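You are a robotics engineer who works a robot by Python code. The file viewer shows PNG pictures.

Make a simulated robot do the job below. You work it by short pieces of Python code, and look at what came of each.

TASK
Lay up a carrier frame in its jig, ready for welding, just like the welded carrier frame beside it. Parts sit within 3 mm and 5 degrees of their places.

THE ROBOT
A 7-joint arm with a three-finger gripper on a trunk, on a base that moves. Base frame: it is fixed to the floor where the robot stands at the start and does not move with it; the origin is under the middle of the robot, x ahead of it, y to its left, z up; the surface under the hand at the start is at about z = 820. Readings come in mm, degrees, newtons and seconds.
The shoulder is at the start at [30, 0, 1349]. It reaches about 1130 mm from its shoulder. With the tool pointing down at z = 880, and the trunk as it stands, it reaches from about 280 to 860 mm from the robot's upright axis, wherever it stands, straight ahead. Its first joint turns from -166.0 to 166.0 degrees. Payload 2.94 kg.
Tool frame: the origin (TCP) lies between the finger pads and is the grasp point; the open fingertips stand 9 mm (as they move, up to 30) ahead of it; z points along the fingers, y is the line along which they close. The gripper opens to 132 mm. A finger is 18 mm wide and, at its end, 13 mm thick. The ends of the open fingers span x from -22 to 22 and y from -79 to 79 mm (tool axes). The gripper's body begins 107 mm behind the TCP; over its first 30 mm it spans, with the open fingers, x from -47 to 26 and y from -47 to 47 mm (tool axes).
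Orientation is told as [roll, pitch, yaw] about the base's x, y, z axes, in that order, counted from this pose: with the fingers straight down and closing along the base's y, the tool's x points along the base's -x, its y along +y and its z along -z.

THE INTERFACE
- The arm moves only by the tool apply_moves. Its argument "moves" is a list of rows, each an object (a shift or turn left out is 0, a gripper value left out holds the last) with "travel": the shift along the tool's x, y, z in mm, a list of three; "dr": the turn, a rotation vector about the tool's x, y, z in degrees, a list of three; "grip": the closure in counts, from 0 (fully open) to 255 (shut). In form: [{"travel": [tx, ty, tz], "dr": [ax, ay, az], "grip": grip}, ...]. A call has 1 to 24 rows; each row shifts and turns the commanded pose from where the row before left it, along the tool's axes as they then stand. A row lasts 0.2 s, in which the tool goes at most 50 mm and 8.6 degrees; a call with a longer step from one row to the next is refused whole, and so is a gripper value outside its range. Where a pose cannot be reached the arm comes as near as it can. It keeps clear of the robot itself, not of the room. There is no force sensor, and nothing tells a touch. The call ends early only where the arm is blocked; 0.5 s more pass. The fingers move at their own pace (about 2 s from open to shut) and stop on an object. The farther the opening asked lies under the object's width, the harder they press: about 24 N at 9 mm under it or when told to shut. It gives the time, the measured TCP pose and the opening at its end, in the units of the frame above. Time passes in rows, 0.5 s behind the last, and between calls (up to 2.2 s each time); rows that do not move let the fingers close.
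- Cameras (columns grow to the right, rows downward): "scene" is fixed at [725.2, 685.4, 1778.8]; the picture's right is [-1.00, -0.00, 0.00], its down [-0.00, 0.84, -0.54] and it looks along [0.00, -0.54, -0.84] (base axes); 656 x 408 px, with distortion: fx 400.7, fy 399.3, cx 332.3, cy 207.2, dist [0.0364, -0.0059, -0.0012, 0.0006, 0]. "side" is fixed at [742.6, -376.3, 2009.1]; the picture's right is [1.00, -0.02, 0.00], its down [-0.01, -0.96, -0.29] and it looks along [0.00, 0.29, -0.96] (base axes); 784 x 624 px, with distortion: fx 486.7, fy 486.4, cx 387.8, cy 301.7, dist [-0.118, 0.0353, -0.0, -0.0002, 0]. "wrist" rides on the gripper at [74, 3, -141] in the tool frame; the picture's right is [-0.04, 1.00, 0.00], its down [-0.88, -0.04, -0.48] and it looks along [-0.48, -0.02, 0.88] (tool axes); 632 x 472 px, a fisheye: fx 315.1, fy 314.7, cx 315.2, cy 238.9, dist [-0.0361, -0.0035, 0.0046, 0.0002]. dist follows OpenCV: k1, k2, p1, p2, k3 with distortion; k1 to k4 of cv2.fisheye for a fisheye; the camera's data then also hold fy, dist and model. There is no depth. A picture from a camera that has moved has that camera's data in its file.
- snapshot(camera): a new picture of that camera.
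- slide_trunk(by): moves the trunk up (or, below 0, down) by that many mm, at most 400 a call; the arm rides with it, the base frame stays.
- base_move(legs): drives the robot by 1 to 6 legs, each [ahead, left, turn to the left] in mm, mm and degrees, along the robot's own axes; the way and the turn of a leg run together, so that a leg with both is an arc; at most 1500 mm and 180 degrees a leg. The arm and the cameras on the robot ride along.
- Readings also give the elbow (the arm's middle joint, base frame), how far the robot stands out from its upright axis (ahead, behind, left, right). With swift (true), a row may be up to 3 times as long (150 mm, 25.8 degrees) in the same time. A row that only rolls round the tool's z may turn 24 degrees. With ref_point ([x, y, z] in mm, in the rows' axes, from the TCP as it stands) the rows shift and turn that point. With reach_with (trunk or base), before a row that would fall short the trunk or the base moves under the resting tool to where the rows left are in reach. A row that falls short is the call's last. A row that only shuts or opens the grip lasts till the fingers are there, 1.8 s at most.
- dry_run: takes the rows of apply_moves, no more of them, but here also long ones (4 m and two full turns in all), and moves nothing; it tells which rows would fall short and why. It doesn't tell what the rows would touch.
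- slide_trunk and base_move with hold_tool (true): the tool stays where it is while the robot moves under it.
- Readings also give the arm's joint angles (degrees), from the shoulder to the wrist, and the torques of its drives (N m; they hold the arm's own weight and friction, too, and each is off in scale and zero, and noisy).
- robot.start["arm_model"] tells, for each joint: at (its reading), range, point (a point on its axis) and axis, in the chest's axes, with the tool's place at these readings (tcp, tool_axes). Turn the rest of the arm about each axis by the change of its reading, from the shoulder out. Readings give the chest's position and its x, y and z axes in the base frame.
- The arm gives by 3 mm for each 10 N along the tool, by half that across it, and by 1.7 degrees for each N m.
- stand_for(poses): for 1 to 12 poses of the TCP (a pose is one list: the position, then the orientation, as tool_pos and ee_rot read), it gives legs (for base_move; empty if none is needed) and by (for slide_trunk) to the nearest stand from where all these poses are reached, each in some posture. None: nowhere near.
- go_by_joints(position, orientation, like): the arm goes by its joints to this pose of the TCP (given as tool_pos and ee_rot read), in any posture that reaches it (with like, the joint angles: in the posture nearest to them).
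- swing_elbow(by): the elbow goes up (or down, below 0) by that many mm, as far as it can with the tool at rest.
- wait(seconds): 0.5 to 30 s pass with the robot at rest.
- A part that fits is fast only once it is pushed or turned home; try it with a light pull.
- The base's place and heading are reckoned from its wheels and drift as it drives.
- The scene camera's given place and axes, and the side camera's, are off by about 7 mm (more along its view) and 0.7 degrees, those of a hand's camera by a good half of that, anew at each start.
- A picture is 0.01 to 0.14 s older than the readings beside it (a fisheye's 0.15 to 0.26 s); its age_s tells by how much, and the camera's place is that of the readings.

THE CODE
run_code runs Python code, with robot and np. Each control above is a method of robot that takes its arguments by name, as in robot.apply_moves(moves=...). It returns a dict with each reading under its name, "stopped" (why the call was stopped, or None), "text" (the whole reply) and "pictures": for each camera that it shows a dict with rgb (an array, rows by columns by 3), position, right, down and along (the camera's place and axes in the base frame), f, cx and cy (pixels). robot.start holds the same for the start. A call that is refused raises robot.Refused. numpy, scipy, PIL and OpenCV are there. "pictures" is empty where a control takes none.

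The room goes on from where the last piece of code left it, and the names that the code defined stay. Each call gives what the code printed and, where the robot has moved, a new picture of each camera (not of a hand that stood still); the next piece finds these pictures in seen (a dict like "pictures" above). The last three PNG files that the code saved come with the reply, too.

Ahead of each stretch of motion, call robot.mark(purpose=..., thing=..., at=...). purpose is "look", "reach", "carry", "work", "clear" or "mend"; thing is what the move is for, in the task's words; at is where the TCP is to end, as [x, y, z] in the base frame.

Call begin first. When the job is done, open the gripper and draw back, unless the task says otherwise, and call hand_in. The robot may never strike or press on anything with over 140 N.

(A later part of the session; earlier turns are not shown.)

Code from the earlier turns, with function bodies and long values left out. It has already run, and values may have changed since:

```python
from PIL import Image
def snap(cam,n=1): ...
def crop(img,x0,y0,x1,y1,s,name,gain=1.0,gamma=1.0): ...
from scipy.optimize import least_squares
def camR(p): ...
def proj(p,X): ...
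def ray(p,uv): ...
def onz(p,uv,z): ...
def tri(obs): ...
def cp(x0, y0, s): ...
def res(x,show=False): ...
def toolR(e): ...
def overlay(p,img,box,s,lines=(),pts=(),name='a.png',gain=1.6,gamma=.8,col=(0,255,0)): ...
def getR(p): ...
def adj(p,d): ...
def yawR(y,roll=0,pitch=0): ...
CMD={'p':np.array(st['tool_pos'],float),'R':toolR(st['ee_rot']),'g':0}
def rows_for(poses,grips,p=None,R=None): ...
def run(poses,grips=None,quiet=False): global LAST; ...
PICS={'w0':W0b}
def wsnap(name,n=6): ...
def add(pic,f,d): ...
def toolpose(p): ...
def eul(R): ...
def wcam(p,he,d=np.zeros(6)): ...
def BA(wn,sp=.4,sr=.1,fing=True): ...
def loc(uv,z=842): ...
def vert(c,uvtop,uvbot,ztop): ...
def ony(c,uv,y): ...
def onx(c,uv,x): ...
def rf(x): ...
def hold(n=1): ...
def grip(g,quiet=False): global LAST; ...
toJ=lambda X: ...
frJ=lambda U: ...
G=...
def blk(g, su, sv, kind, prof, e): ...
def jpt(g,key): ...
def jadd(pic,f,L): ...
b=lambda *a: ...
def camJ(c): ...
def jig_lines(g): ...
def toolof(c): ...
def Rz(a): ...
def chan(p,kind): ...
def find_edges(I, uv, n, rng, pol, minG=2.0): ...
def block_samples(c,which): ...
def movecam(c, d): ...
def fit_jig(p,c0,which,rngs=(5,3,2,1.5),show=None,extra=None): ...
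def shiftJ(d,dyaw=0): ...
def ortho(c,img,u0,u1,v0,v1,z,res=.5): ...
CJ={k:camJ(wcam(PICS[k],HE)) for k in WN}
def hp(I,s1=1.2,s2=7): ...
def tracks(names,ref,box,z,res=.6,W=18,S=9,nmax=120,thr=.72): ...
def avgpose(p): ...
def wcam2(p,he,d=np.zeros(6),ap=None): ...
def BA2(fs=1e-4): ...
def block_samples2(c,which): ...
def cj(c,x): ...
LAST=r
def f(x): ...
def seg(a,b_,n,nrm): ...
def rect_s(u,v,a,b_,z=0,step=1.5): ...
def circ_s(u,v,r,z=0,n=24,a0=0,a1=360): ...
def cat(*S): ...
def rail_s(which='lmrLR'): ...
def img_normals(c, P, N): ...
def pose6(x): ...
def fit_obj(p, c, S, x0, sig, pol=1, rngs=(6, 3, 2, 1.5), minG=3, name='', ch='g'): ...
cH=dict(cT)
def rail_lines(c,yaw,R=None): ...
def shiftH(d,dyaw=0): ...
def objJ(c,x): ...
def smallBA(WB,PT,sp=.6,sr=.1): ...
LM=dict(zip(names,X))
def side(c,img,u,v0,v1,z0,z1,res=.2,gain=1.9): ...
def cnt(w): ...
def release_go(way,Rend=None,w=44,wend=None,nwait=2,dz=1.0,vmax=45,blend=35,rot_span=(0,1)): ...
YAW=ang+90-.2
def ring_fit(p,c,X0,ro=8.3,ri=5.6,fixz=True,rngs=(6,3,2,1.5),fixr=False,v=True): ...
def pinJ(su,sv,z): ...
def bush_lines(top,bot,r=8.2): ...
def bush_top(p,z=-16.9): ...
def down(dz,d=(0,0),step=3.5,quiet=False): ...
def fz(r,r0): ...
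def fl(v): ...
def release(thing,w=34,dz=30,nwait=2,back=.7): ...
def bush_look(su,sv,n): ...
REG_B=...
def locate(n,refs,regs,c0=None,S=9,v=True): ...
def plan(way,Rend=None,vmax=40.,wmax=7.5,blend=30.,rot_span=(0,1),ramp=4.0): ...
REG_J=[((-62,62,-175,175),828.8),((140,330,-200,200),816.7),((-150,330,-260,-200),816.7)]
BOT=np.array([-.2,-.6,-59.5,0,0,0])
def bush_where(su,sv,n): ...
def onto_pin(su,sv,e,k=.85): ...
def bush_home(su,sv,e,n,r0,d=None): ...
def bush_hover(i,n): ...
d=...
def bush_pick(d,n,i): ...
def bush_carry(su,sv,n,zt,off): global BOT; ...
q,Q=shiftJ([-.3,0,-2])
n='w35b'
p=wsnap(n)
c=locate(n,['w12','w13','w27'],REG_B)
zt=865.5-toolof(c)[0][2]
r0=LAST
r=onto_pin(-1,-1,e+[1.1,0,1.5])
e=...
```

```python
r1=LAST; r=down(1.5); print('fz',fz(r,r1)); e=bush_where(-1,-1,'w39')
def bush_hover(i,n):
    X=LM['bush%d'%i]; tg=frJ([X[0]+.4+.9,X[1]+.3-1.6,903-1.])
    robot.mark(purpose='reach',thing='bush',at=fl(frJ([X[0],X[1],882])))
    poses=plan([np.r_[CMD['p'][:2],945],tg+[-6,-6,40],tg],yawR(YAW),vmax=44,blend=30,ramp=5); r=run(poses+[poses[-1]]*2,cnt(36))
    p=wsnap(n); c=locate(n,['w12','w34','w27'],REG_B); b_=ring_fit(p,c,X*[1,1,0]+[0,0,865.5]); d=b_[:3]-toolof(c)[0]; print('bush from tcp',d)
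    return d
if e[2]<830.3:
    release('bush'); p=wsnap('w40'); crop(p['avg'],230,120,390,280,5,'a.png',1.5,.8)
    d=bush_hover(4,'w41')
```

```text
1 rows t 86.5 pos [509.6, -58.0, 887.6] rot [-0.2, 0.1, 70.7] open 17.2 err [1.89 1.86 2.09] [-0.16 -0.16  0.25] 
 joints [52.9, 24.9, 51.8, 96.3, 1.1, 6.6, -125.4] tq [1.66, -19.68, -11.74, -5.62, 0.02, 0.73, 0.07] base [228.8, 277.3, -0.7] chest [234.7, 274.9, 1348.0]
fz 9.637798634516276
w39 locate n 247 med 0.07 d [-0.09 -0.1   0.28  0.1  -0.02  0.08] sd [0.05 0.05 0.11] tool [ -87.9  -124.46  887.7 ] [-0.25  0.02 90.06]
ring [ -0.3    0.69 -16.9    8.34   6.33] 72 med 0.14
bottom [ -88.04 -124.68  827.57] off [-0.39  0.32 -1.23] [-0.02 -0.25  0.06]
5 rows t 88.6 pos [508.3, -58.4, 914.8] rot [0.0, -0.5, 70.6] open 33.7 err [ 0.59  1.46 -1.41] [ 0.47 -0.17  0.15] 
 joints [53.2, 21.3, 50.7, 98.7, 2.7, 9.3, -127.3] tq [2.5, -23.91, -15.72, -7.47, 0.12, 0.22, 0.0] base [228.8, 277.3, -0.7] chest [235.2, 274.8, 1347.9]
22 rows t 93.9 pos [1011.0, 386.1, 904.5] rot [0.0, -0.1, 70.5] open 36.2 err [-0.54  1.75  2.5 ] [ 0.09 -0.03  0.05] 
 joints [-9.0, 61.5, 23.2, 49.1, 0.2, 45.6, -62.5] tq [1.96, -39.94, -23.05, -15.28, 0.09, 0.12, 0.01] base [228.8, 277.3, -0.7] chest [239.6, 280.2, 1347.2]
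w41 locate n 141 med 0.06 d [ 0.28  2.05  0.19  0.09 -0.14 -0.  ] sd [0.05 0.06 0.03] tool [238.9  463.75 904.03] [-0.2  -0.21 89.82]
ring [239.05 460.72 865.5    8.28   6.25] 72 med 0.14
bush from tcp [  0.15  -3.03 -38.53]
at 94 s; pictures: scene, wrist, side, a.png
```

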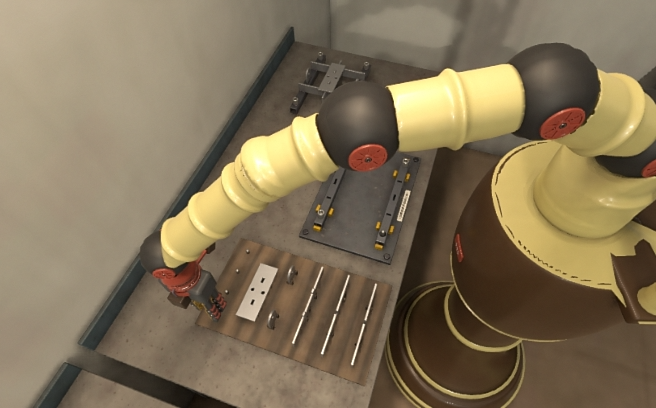

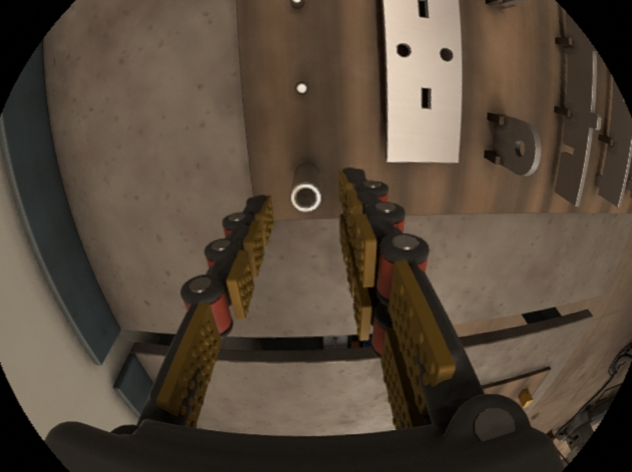

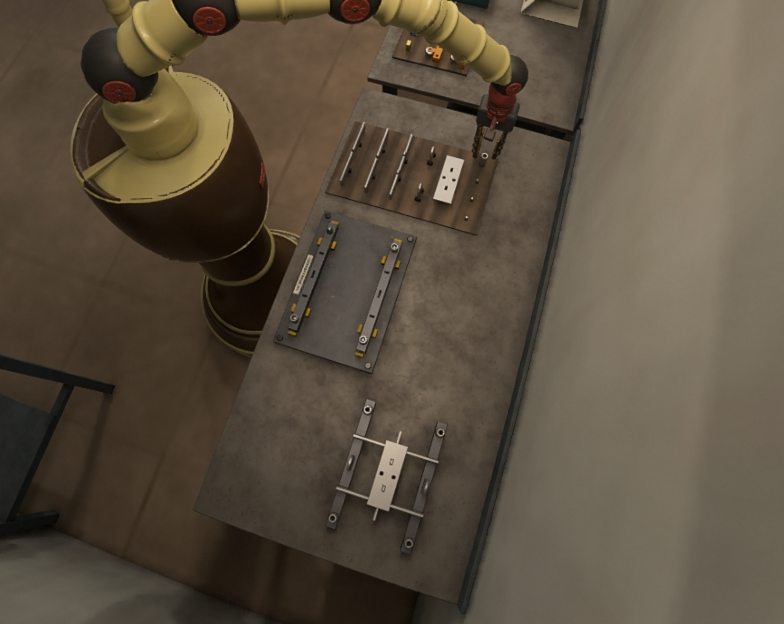

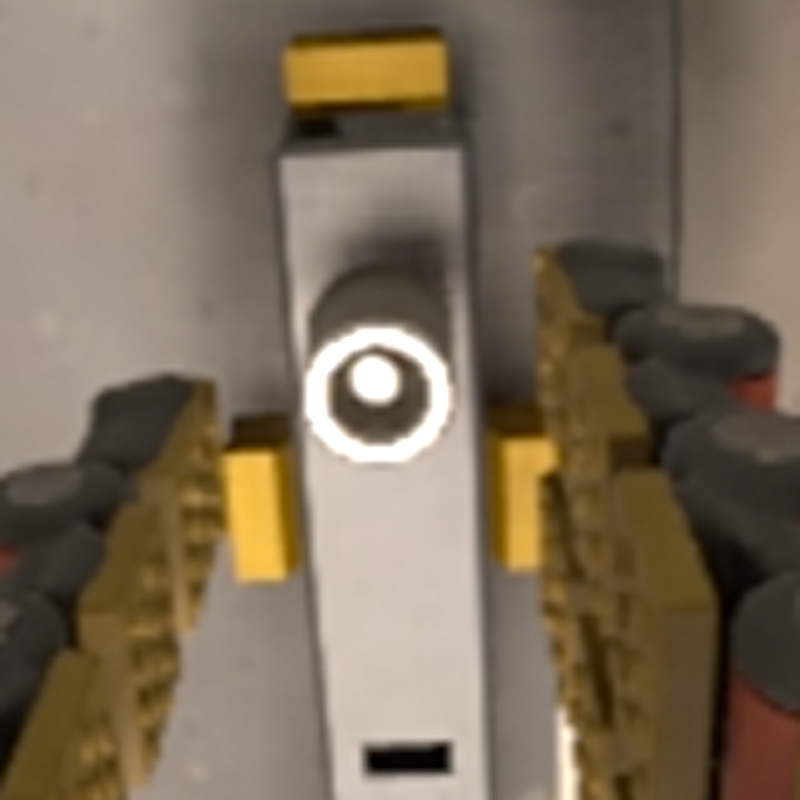

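```python
q,Q=shiftJ(d*[.85,.9,1]+[0,0,15.2]); poses=plan([q],Q,vmax=12); r=run(poses+[poses[-1]]*2,quiet=True)
n='w42'; p=wsnap(n); c=locate(n,['w12','w34','w41'],REG_B); b_=ring_fit(p,c,LM['bush4']*[1,1,0]+[0,0,865.5]); d=b_[:3]-toolof(c)[0]; print('bush from tcp',d)
if np.hypot(*d[:2])<2.2 and abs(d[2]+16)<2.5:
    r=grip(cnt(6)); zt=d[2]
    if 15<r['opening']<19: e=bush_carry(-1,1,'w43',zt,np.array([-1.5,2.,2.]))
```

```text
w42 locate n 234 med 0.07 d [ 0.47 -0.07 -0.9   0.07 -0.09 -0.03] sd [0.03 0.03 0.02] tool [239.34 458.13 882.52] [-0.19 -0.22 89.81]
ring [239.08 460.9  865.5    8.26   6.29] 72 med 0.12
bush from tcp [ -0.26   2.77 -17.02]
at 95 s; pictures: scene, wrist, side
```

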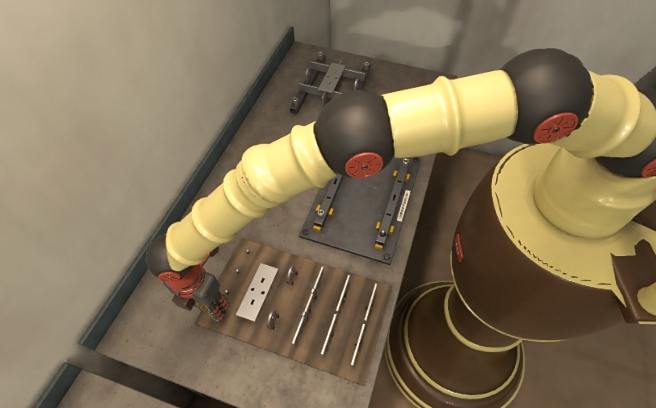

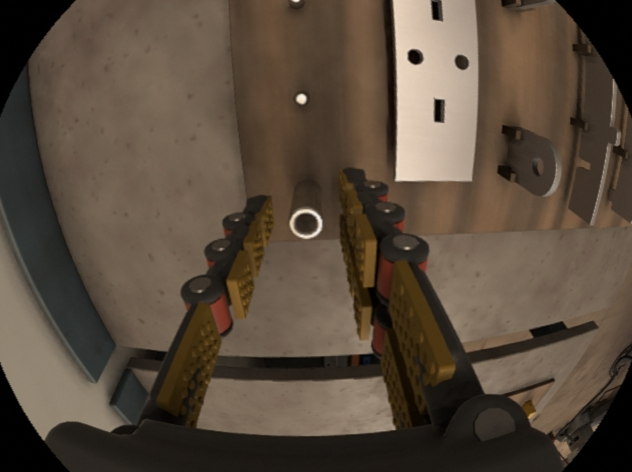

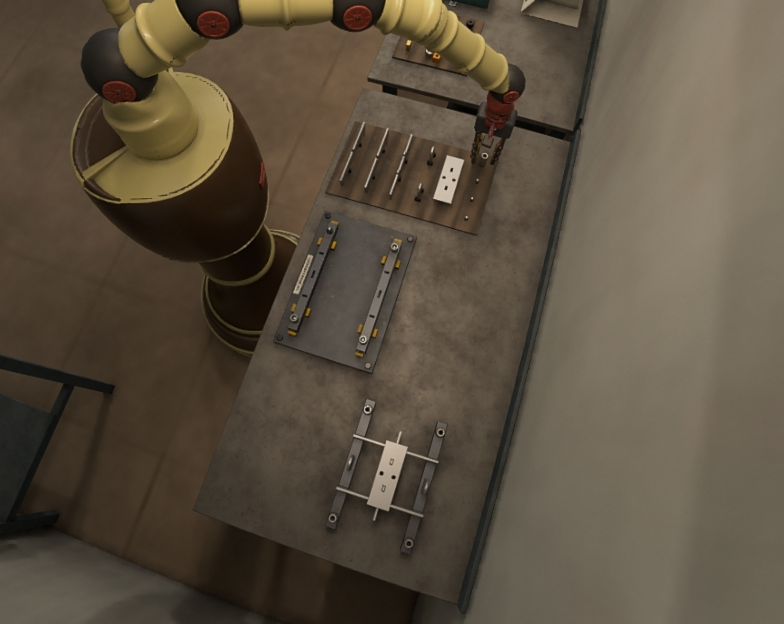

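```python
q,Q=shiftJ([0,2.4,-.5]); r=run([(q,Q)]*5,cnt(6))
n='w42b'; p=wsnap(n); c=locate(n,['w12','w34','w41'],REG_B); zt=865.5-toolof(c)[0][2]; print(zt); bush_top(p,zt)
def settle(s=.5):
    global LAST
    LAST=robot.wait(seconds=s); return LAST
if 15<r['opening']<19:
    e=bush_carry(-1,1,'w43',zt,np.array([-1.5,2.,2.]))
    r=settle(.6); print(r['tool_pos'],r['chest position'],r['time_s']); e=bush_where(-1,1,'w43b')
```

```text
5 rows t 96.0 pos [1011.6, 384.5, 881.5] rot [0.0, -0.1, 70.5] open 17.4 err [0.05 0.49 3.33] [ 0.09 -0.03  0.05] 
 joints [-8.9, 64.2, 22.9, 47.5, 0.1, 45.0, -62.5] tq [1.98, -39.79, -23.39, -15.37, 0.02, 0.19, 0.07] base [228.8, 277.3, -0.7] chest [239.7, 280.2, 1347.2]
w42b locate n 210 med 0.07 d [-0.04 -0.26 -0.14  0.05 -0.12 -0.05] sd [0.03 0.03 0.02] tool [239.99 460.51 881.31] [-0.16 -0.13 89.82]
-15.810938980715719
ring [ -0.21   0.19 -15.81   8.19   6.31] 72 med 0.12
20 rows t 100.9 pos [594.0, 177.0, 932.3] rot [0.0, -0.1, 70.5] open 17.4 err [1.87 1.85 1.19] [ 0.09 -0.03  0.05] 
 joints [16.4, 14.2, 55.0, 107.6, 2.5, 3.0, -90.2] tq [2.36, -20.71, -14.42, -6.19, 0.11, 0.07, -0.01] base [228.8, 277.3, -0.7] chest [236.0, 277.2, 1354.4]
w43 locate n 150 med 0.06 d [ 0.52  0.5   0.59 -0.14  0.06 -0.06] sd [0.06 0.09 0.19] tool [-85.35 125.57 932.  ] [ 0.03  0.08 89.79]
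ring [ -0.18   0.68 -16.9    8.38   6.3 ] 72 med 0.12
bottom [-85.79 125.29 871.89] off [ 1.86  0.29 43.09] [-0.08  0.03 -0.21]
[593.9, 176.9, 932.7] [235.9, 277.1, 1354.4] 101.5
w43b locate n 151 med 0.06 d [ 0.59  0.66  0.79 -0.13  0.06 -0.03] sd [0.06 0.1  0.21] tool [-85.37 125.6  932.57] [ 0.02  0.07 89.81]
ring [ -0.17   0.69 -16.9    8.38   6.3 ] 72 med 0.11
bottom [-85.79 125.33 872.46] off [ 1.86  0.33 43.66] [-0.07  0.02 -0.19]
at 101 s; pictures: scene, wrist, side, a.png, b.png
```

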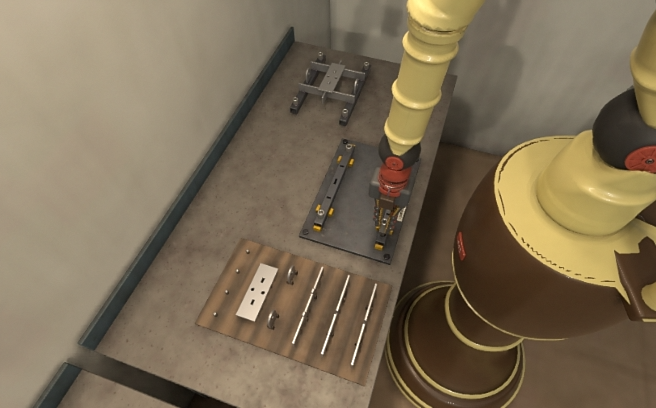

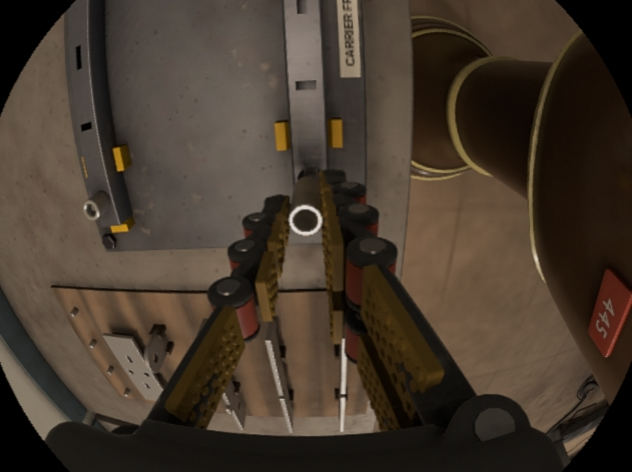

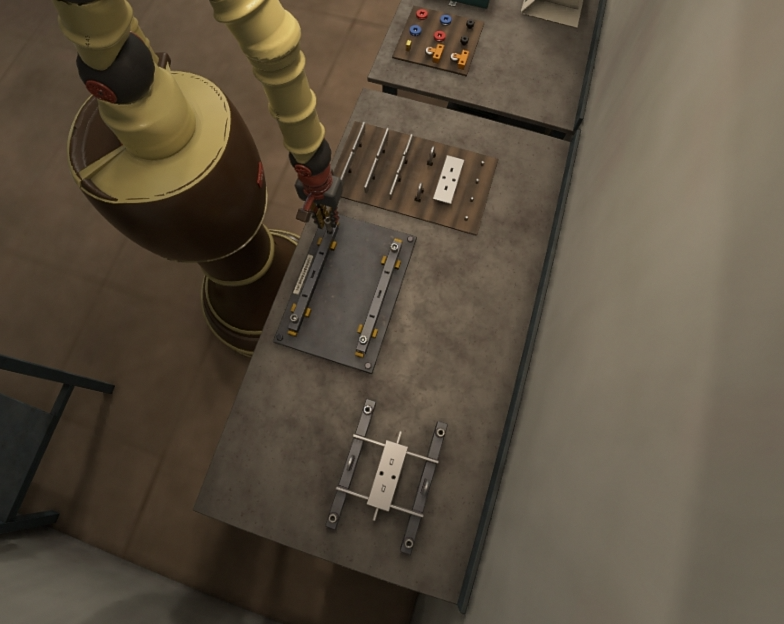

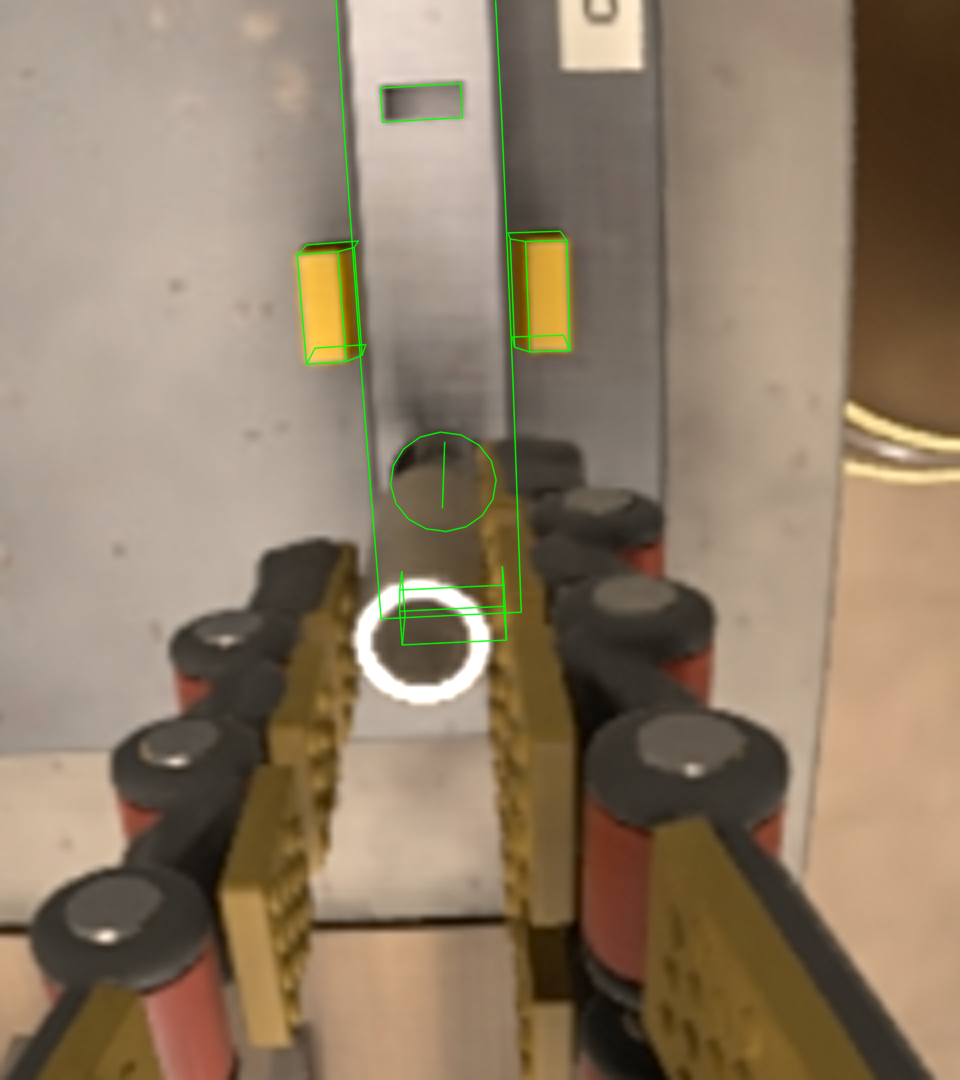

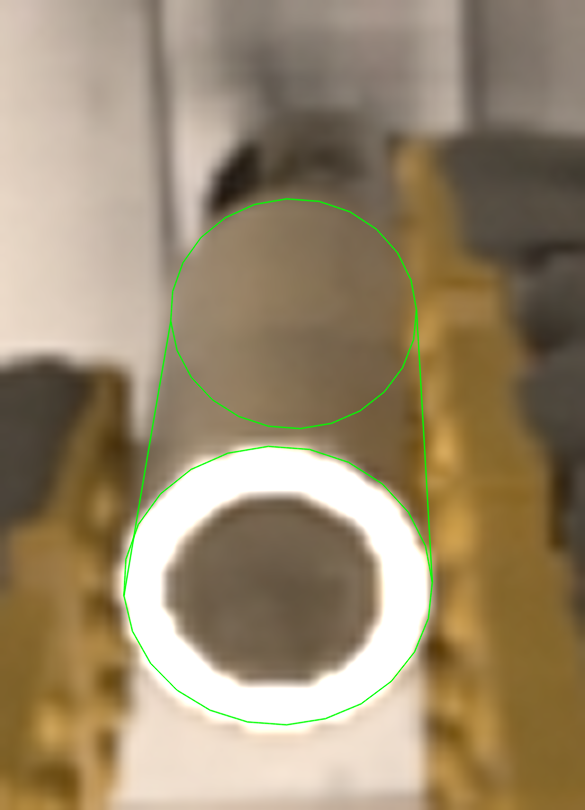

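```python
r0=LAST; r=onto_pin(-1,1,e+[1.0,0,1.0]); print('fz',fz(r,r0)); e=bush_where(-1,1,'w44')
def down(dz,d=(0,0),step=3.5,quiet=False,nh=0):
    q,Q=shiftJ([d[0],d[1],-dz]); n=max(1,int(np.ceil(abs(dz)/step))); p0=CMD['p'].copy()
    return run([(p0+(q-p0)*[min(1,2*(i+1)/n),min(1,2*(i+1)/n),(i+1)/n],Q) for i in range(n)]+[(q,Q)]*nh,quiet=quiet)
if fz(r,r0)<4 and np.hypot(*(e-pinJ(-1,1,0))[:2])<1.5:
    r1=r; off=e-pinJ(-1,1,828.8); r=down(e[2]-848.5,-off[:2]*.8); print('fz',fz(r,r1))
    if fz(r,r1)<5:
        r=down(20.2,step=5,nh=1); print('fz',fz(r,r1))
    e=bush_where(-1,1,'w45')
```

```text
6 rows t 102.7 pos [590.4, 176.5, 916.8] rot [-0.2, 0.0, 70.6] open 17.4 err [0.66 0.81 2.64] [-0.07 -0.19  0.15] 
 joints [16.5, 14.8, 57.8, 105.4, 5.0, 1.6, -92.9] tq [3.07, -19.01, -13.5, -4.3, 0.03, 0.59, 0.02] base [228.8, 277.3, -0.7] chest [237.4, 278.8, 1353.1]
fz 2.86110884282216
w44 locate n 131 med 0.06 d [ 0.93  1.06  1.34 -0.08  0.01 -0.  ] sd [0.07 0.1  0.22] tool [-87.59 125.2  918.16] [-0.24  0.04 89.86]
ring [ -0.26   0.58 -16.9    8.42   6.37] 72 med 0.12
bottom [-87.74 124.96 858.04] off [-0.09 -0.04 29.24] [-0.04 -0.24 -0.14]
3 rows t 103.7 pos [592.0, 177.2, 905.9] rot [-0.3, 0.1, 70.6] open 17.4 err [2.18 1.51 1.29] [-0.19 -0.25  0.15] 
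 joints [16.6, 15.2, 59.8, 103.2, 5.5, 1.2, -93.4] tq [2.36, -18.71, -12.04, -4.16, 0.08, 0.82, -0.01] base [228.8, 277.3, -0.7] chest [237.4, 278.8, 1353.2]
fz 0.8724273842728639
6 rows t 105.0 pos [590.6, 176.4, 887.2] rot [-0.2, 0.1, 70.6] open 17.4 err [0.78 0.71 2.79] [-0.16 -0.16  0.15] 
 joints [16.4, 15.8, 63.8, 99.1, 6.4, 1.0, -94.2] tq [2.59, -16.67, -10.85, -3.13, -0.05, 0.9, 0.08] base [228.8, 277.3, -0.7] chest [236.9, 278.9, 1353.2]
fz 6.817138009265841
w45 locate n 78 med 0.06 d [ 0.82  1.29  0.91  0.01  0.17 -0.06] sd [0.07 0.09 0.24] tool [-87.65 125.26 887.89] [-0.07  0.07 89.84]
ring [ -0.41   1.06 -16.9    8.38   6.39] 72 med 0.14
bottom [-87.98 124.99 827.78] off [-0.33 -0.01 -1.02] [-0.07 -0.07 -0.16]
at 105 s; pictures: scene, wrist, side
```

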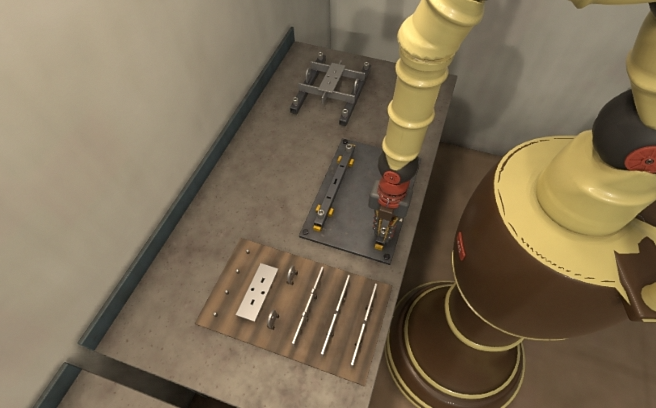

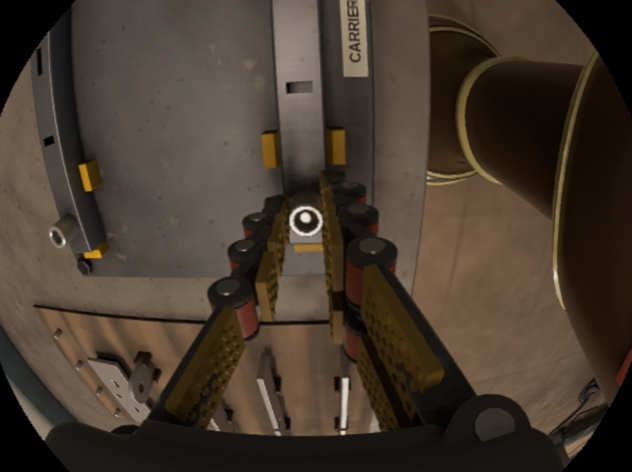

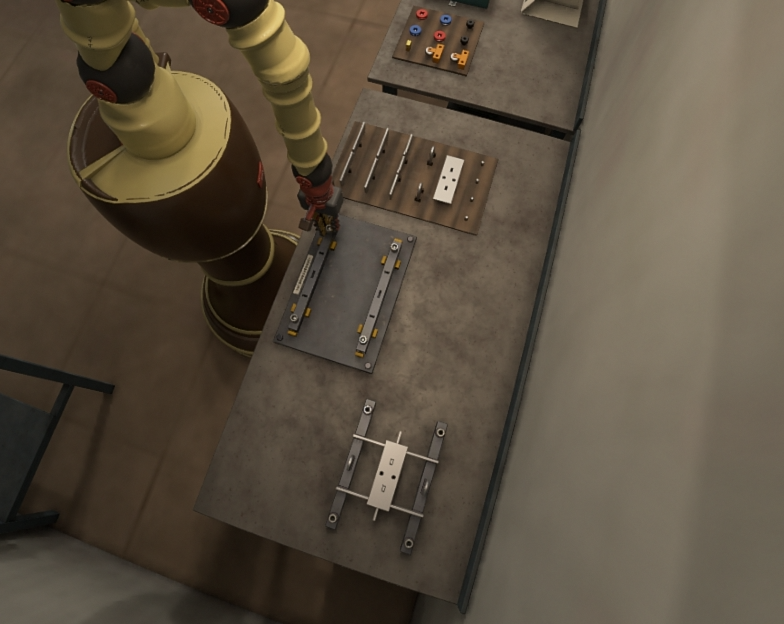

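```python
release('bush',w=32); p=wsnap('w46'); crop(p['avg'],230,120,390,280,5,'a.png',1.5,.8)
C1P=np.array([-112.7,370.4,861.0]); C2P=np.array([-41.6,370.0,861.3])
tg=frJ(C1P+[0,0,42]-[-.5,1.5,1.5])
robot.mark(purpose='reach',thing='cross plate',at=fl(frJ(C1P+[0,0,8])))
poses=plan([np.r_[CMD['p'][:2],930],tg+[0,-5,25],tg],yawR(YAW+.15),vmax=36,blend=25,ramp=5); r=run(poses+[poses[-1]]*3,cnt(26))
p=wsnap('w47'); c=locate('w47',['w11','w12'],REG_B)
def plate_lines(t,R,kind='c',h=2.5):
    if kind=='c': prof=[(-100,0),(-4.5,0),(-3,-2),(-3,-15),(3,-15),(3,-2),(4.5,0),(100,0),(100,-30),(93.5,-30),(93.5,-38),(81.5,-38),(81.5,-30),(-81.5,-30),(-81.5,-38),(-93.5,-38),(-93.5,-30),(-100,-30),(-100,0)]
    elif kind=='s': prof=[(-100,0),(-36,0),(-36,8.5),(-24,8.5),(-24,0),(24,0),(24,8.5),(36,8.5),(36,0),(100,0),(100,-30),(63,-30),(63,-15),(57,-15),(57,-30),(-57,-30),(-57,-15),(-63,-15),(-63,-30),(-100,-30),(-100,0)]
    L=[[(s_*h,v,z) for v,z in prof] for s_ in(1,-1)]+[[(h,v,0),(-h,v,0)] for v in(-100,100)]
    return [np.array(l,float)@R.T+t for l in L]
overlay(c,p['avg'],(170,0,400,400),3,plate_lines(C1P,np.eye(3))+plate_lines(C2P,np.eye(3)),name='b.png',gain=1.3);
```

```text
5 rows t 107.1 pos [590.5, 178.0, 915.8] rot [-0.2, 0.1, 70.6] open 32.3 err [0.68 2.31 0.69] [-0.16 -0.16  0.15] 
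 joints [16.2, 15.6, 56.8, 106.1, 2.8, 1.1, -90.3] tq [1.89, -19.84, -14.2, -5.89, 0.0, 0.07, 0.05] base [228.8, 277.3, -0.7] chest [236.2, 278.0, 1352.6]
15 rows t 110.6 pos [648.6, 417.6, 902.2] rot [-0.1, -0.1, 70.6] open 26.0 err [-0.43  1.81  0.7 ] [ 0.06 -0.13  0.  ] 
 joints [-20.5, 31.0, 41.1, 104.7, 3.6, 2.8, -54.3] tq [2.06, -25.08, -14.57, -6.33, 0.07, 0.1, 0.02] base [228.8, 277.3, -0.7] chest [237.3, 281.4, 1361.2]
w47 locate n 47 med 0.08 d [-1.73  1.66  0.12 -0.04  0.01 -0.08] sd [0.16 0.18 0.19] tool [-115.24  372.19  902.33] [-0.14 -0.09 89.79]
at 111 s; pictures: scene, wrist, side, a.png, b.png
```

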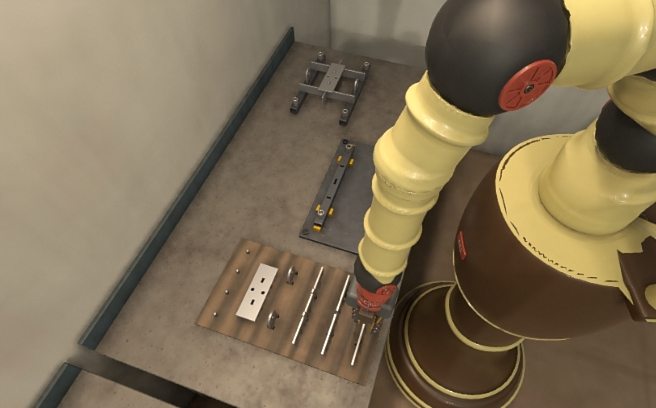

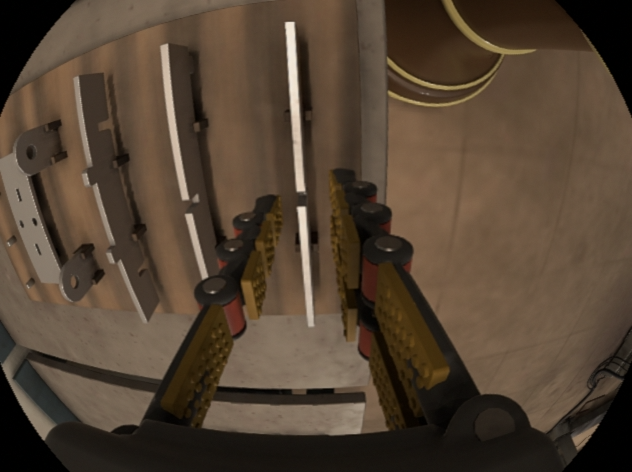

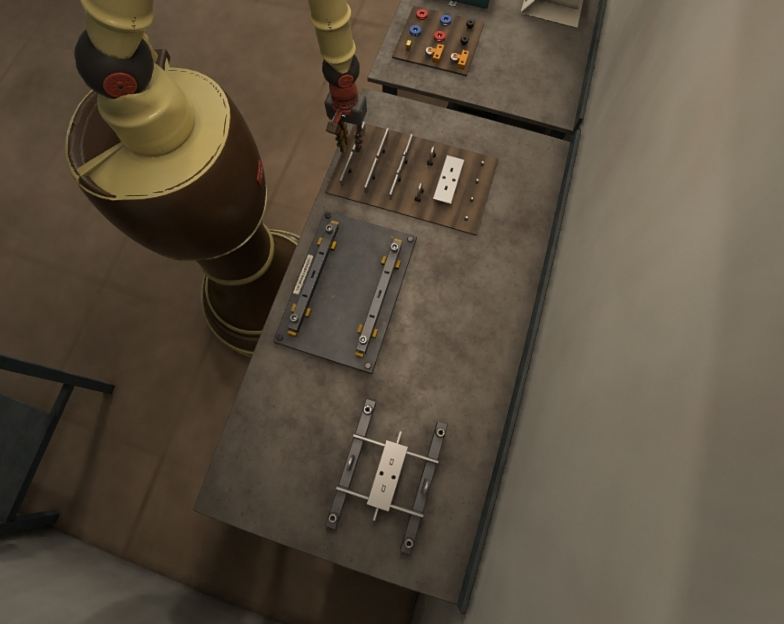

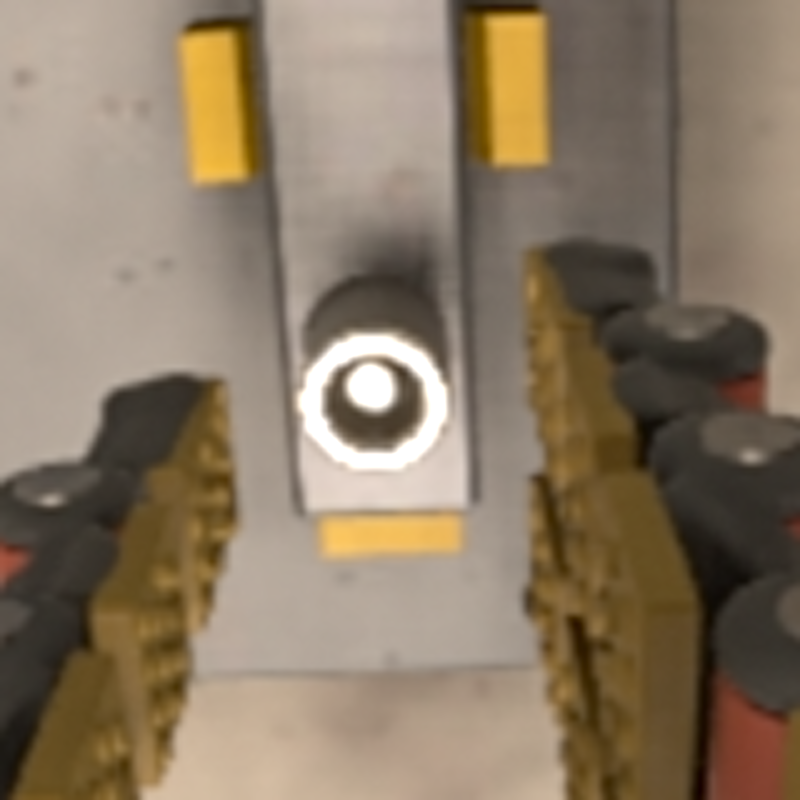

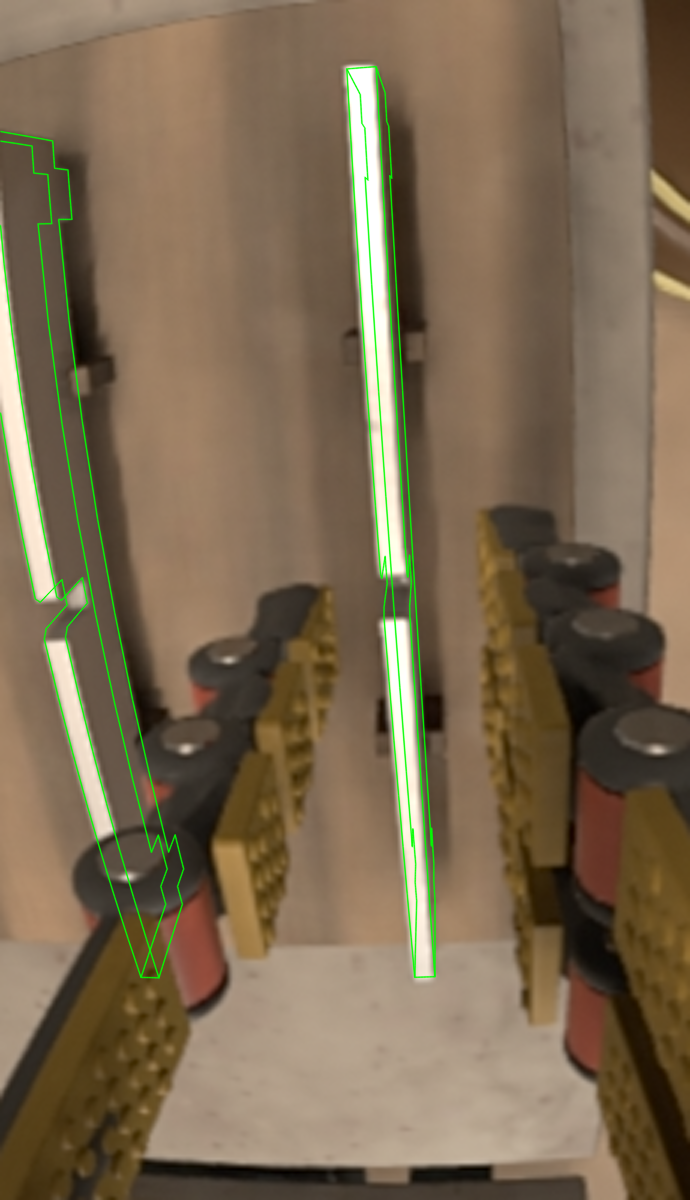

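```python
def top_s(ranges,ends,h=2.5,z=0,step=4):
    S=[]
    for a,b_ in ranges:
        n=max(2,int((b_-a)/step))
        for s_ in(1,-1): S.append(seg([s_*h,a,z],[s_*h,b_,z],n,[s_,0.,0]))
    for v,s_ in ends: S.append(seg([-h+1.1,v,z],[h-1.1,v,z],5,[0.,s_,0]))
    return cat(*S)
CS=top_s([(-98,-7),(7,98)],[(-100,-1),(100,1),(-4.5,1),(4.5,-1)])
p=PICS['w47']; x=fit_obj(p,cH,CS,[2.5,-2,-41,0,0,0],[5,5,5,.15,.01,1],pol=-1,name='c1 in hand frame'); XH=x
xj_=fit_obj(p,CJ['w47'],CS,np.r_[C1P,0,0,0],[5,5,5,.1,.01,1],pol=-1,name='c1 in J')
for h in (2.2,2.35,2.5,2.65): fit_obj(p,cH,top_s([(-98,-7),(7,98)],[(-100,-1),(100,1)],h),x,[5,5,5,.15,.01,1],pol=-1,name=str(h),rngs=(2,1.5))
Image.fromarray(np.vstack([side(CJ['w47'],p['avg'],C2P[0]-2.5,260,400,815,872,res=.125,gain=2.4),side(CJ['w47'],p['avg'],28.4-2.5,280,420,815,878,res=.125,gain=2.4)])).save('a.png')
```

```text
c1 in hand frame fit [  2.74  -2.06 -40.41   0.     0.     0.17] n 108 / 108 med px 0.25
c1 in J fit [-112.42  370.2   861.97    0.04    0.     -0.05] n 108 / 108 med px 0.24
2.2 fit [  2.73  -2.01 -40.19  -0.14   0.     0.17] n 98 / 98 med px 0.22
2.35 fit [  2.74  -2.09 -40.4    0.01   0.     0.18] n 98 / 98 med px 0.15
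2.5 fit [  3.07  -5.17 -45.24   4.77   0.     0.46] n 98 / 98 med px 0.16
2.65 fit [  2.65  -2.11 -40.56   0.09   0.     0.04] n 98 / 98 med px 0.44
at 111 s; pictures: a.png
```

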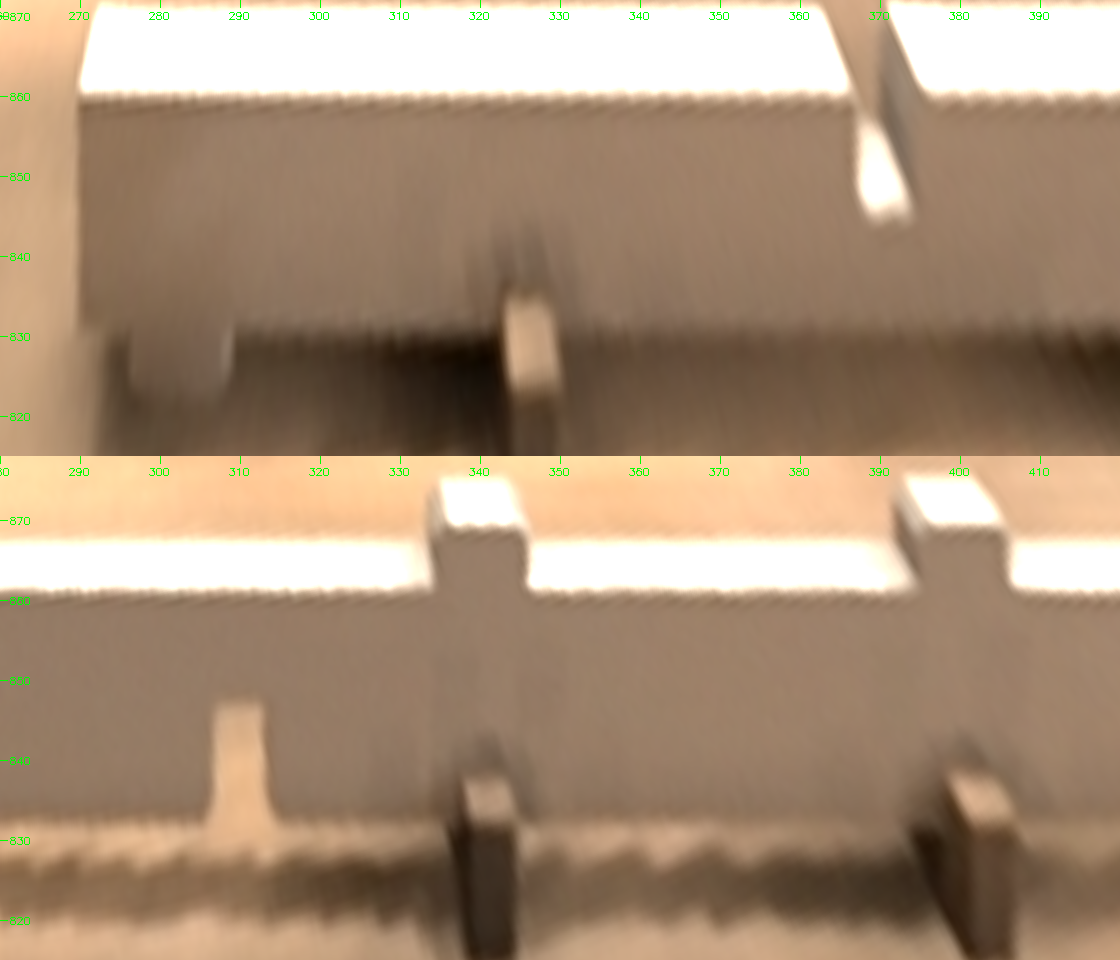

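```python
def rob(e): return np.sign(e)*np.sqrt(2*np.log1p(e*e/2))
def fit_obj(p,c,S,x0,sig,pol=1,rngs=(6,3,2,1.5),minG=3,name='',ch='g'):
    I=chan(p,ch); x0=np.array(x0,float); x=x0.copy(); P0,N0=S
    for rng in rngs:
        t,R=pose6(x); a,n=img_normals(c,P0@R.T+t,N0@R.T); E,ok,g=find_edges(I,a,n,rng,pol,minG); w=np.clip(g[ok]/12,.3,1)
        def f(x):
            t,R=pose6(x); return np.r_[rob(((proj(c,P0[ok]@R.T+t)-E[ok])*n[ok]).sum(1)*w/(.25*max(1,rng/2))),(x-x0)/sig]
        s=least_squares(f,x); x=s.x
    print(name,'fit',x,'n',ok.sum(),'/',len(ok),'med px %.2f'%(np.median(np.abs(s.fun[:ok.sum()]))*.25))
    return x
CS=top_s([(-98,-7),(7,98)],[(-100,-1),(100,1),(-4.5,1),(4.5,-1)],2.38)
q,Q=shiftH([XH[0]*.85,XH[1]*.8,XH[2]+7.5],XH[5]); poses=plan([q+[0,0,20],q],Q,vmax=11,blend=8); r=run(poses+[poses[-1]]*2,cnt(20))
p=wsnap('w48'); x=fit_obj(p,cH,CS,[0,0,-8,0,0,0],[5,5,5,.15,.01,1],pol=-1,name='c1 in hand frame'); XH=x
overlay(cH,p['avg'],(230,0,380,380),3,plate_lines(*pose6(x)),name='a.png',gain=1.3);
```

```text
8 rows t 112.4 pos [652.5, 415.7, 869.7] rot [0.0, 0.1, 71.0] open 19.9 err [1.82 2.23 1.11] [-0.09  0.03  0.23] 
 joints [-20.2, 35.2, 42.4, 101.0, 3.3, 1.1, -54.9] tq [2.43, -25.83, -13.97, -6.38, 0.14, 0.19, 0.0] base [228.8, 277.3, -0.7] chest [237.4, 281.5, 1361.2]
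c1 in hand frame fit [-0.4  -0.47 -8.18  0.09  0.   -0.26] n 108 / 108 med px 0.16
at 112 s; pictures: scene, wrist, side, a.png
```

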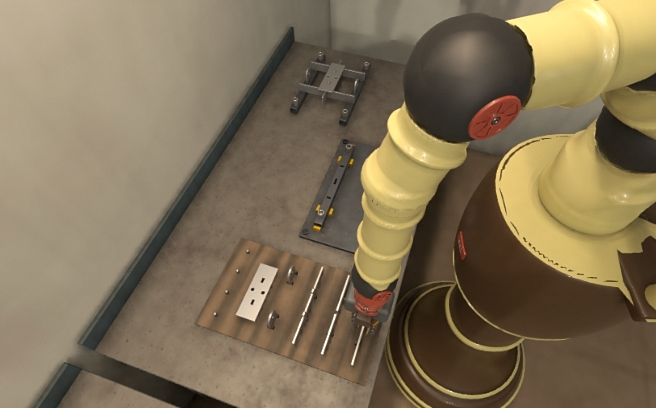

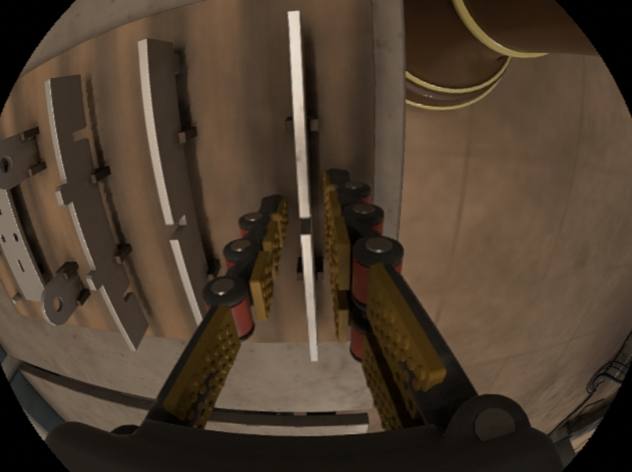

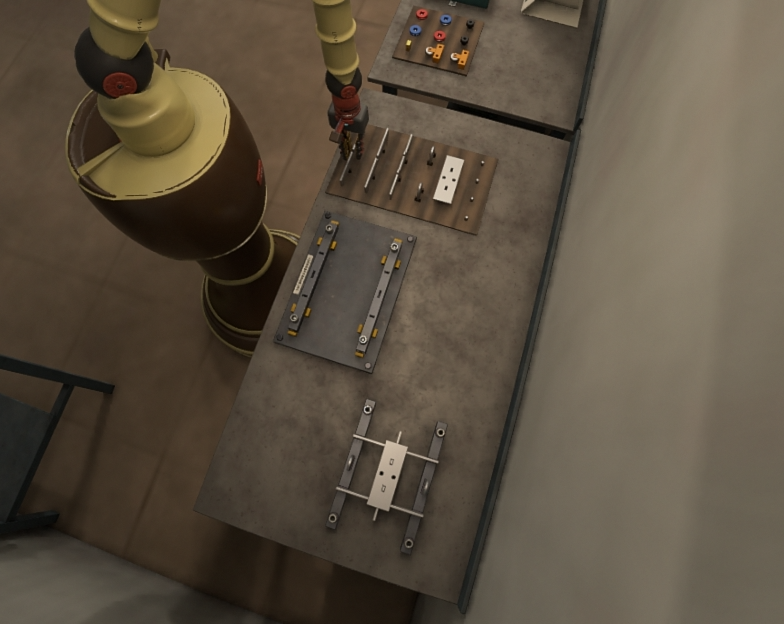

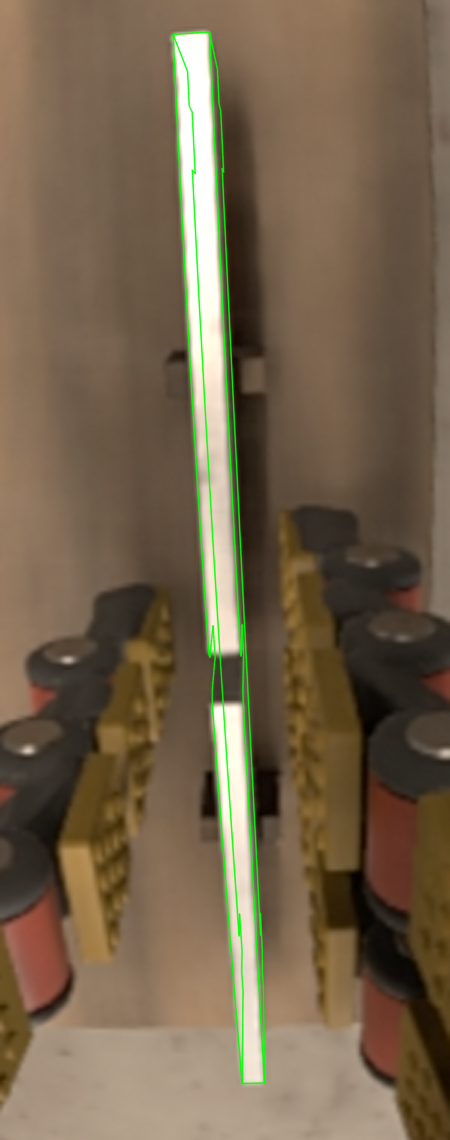

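```python
r=grip(255)
tg=frJ(np.array([0,-60,908.])-[-.5,1.,1.])
robot.mark(purpose='carry',thing='cross plate',at=fl(frJ([0,-60,892])))
if 2<r['opening']<7:
    poses=plan([np.r_[CMD['p'][:2],945],np.r_[tg[:2],945],tg],yawR(YAW+.15-90),vmax=34,blend=30,rot_span=(.13,.9),ramp=5)
    print(robot.dry_run(moves=rows_for(poses[:24],[None]*24))['text'],len(poses))
    r=run(poses+[poses[-1]]*3)
    p=wsnap('w49',8); c=locate('w49',['w10','w7','w1','w36'],REG_J)
    RL=rail_lines(np.array([-G['U'],0,853.8]),90)+rail_lines(np.array([G['U'],0,853.8]),90)
    overlay(c,p['avg'],(0,0,632,472),2,RL+jig_lines(G),name='a.png');
```

```text
grip 255 t 113.6 open 5.0 [652.5, 415.5, 870.0] [0.1, 0.1, 71.0] None
every row is in reach 20
23 rows t 119.1 pos [614.2, -24.5, 908.0] rot [0.2, -0.2, -19.4] open 5.0 err [1.29 2.66 1.  ] [ 0.12 -0.26  0.  ] 
 joints [40.1, 33.5, 37.4, 99.4, 2.4, 9.3, -23.9] tq [2.52, -27.59, -16.9, -8.56, 0.13, 0.16, 0.01] base [228.8, 277.3, -0.7] chest [236.3, 275.6, 1357.0]
w49 locate n 236 med 0.12 d [ 0.35  0.67  0.55 -0.03 -0.   -0.  ] sd [0.04 0.04 0.07] tool [  0.42 -57.51 908.16] [ 0.13 -0.26 -0.07]
at 119 s; pictures: scene, wrist, side, a.png
```

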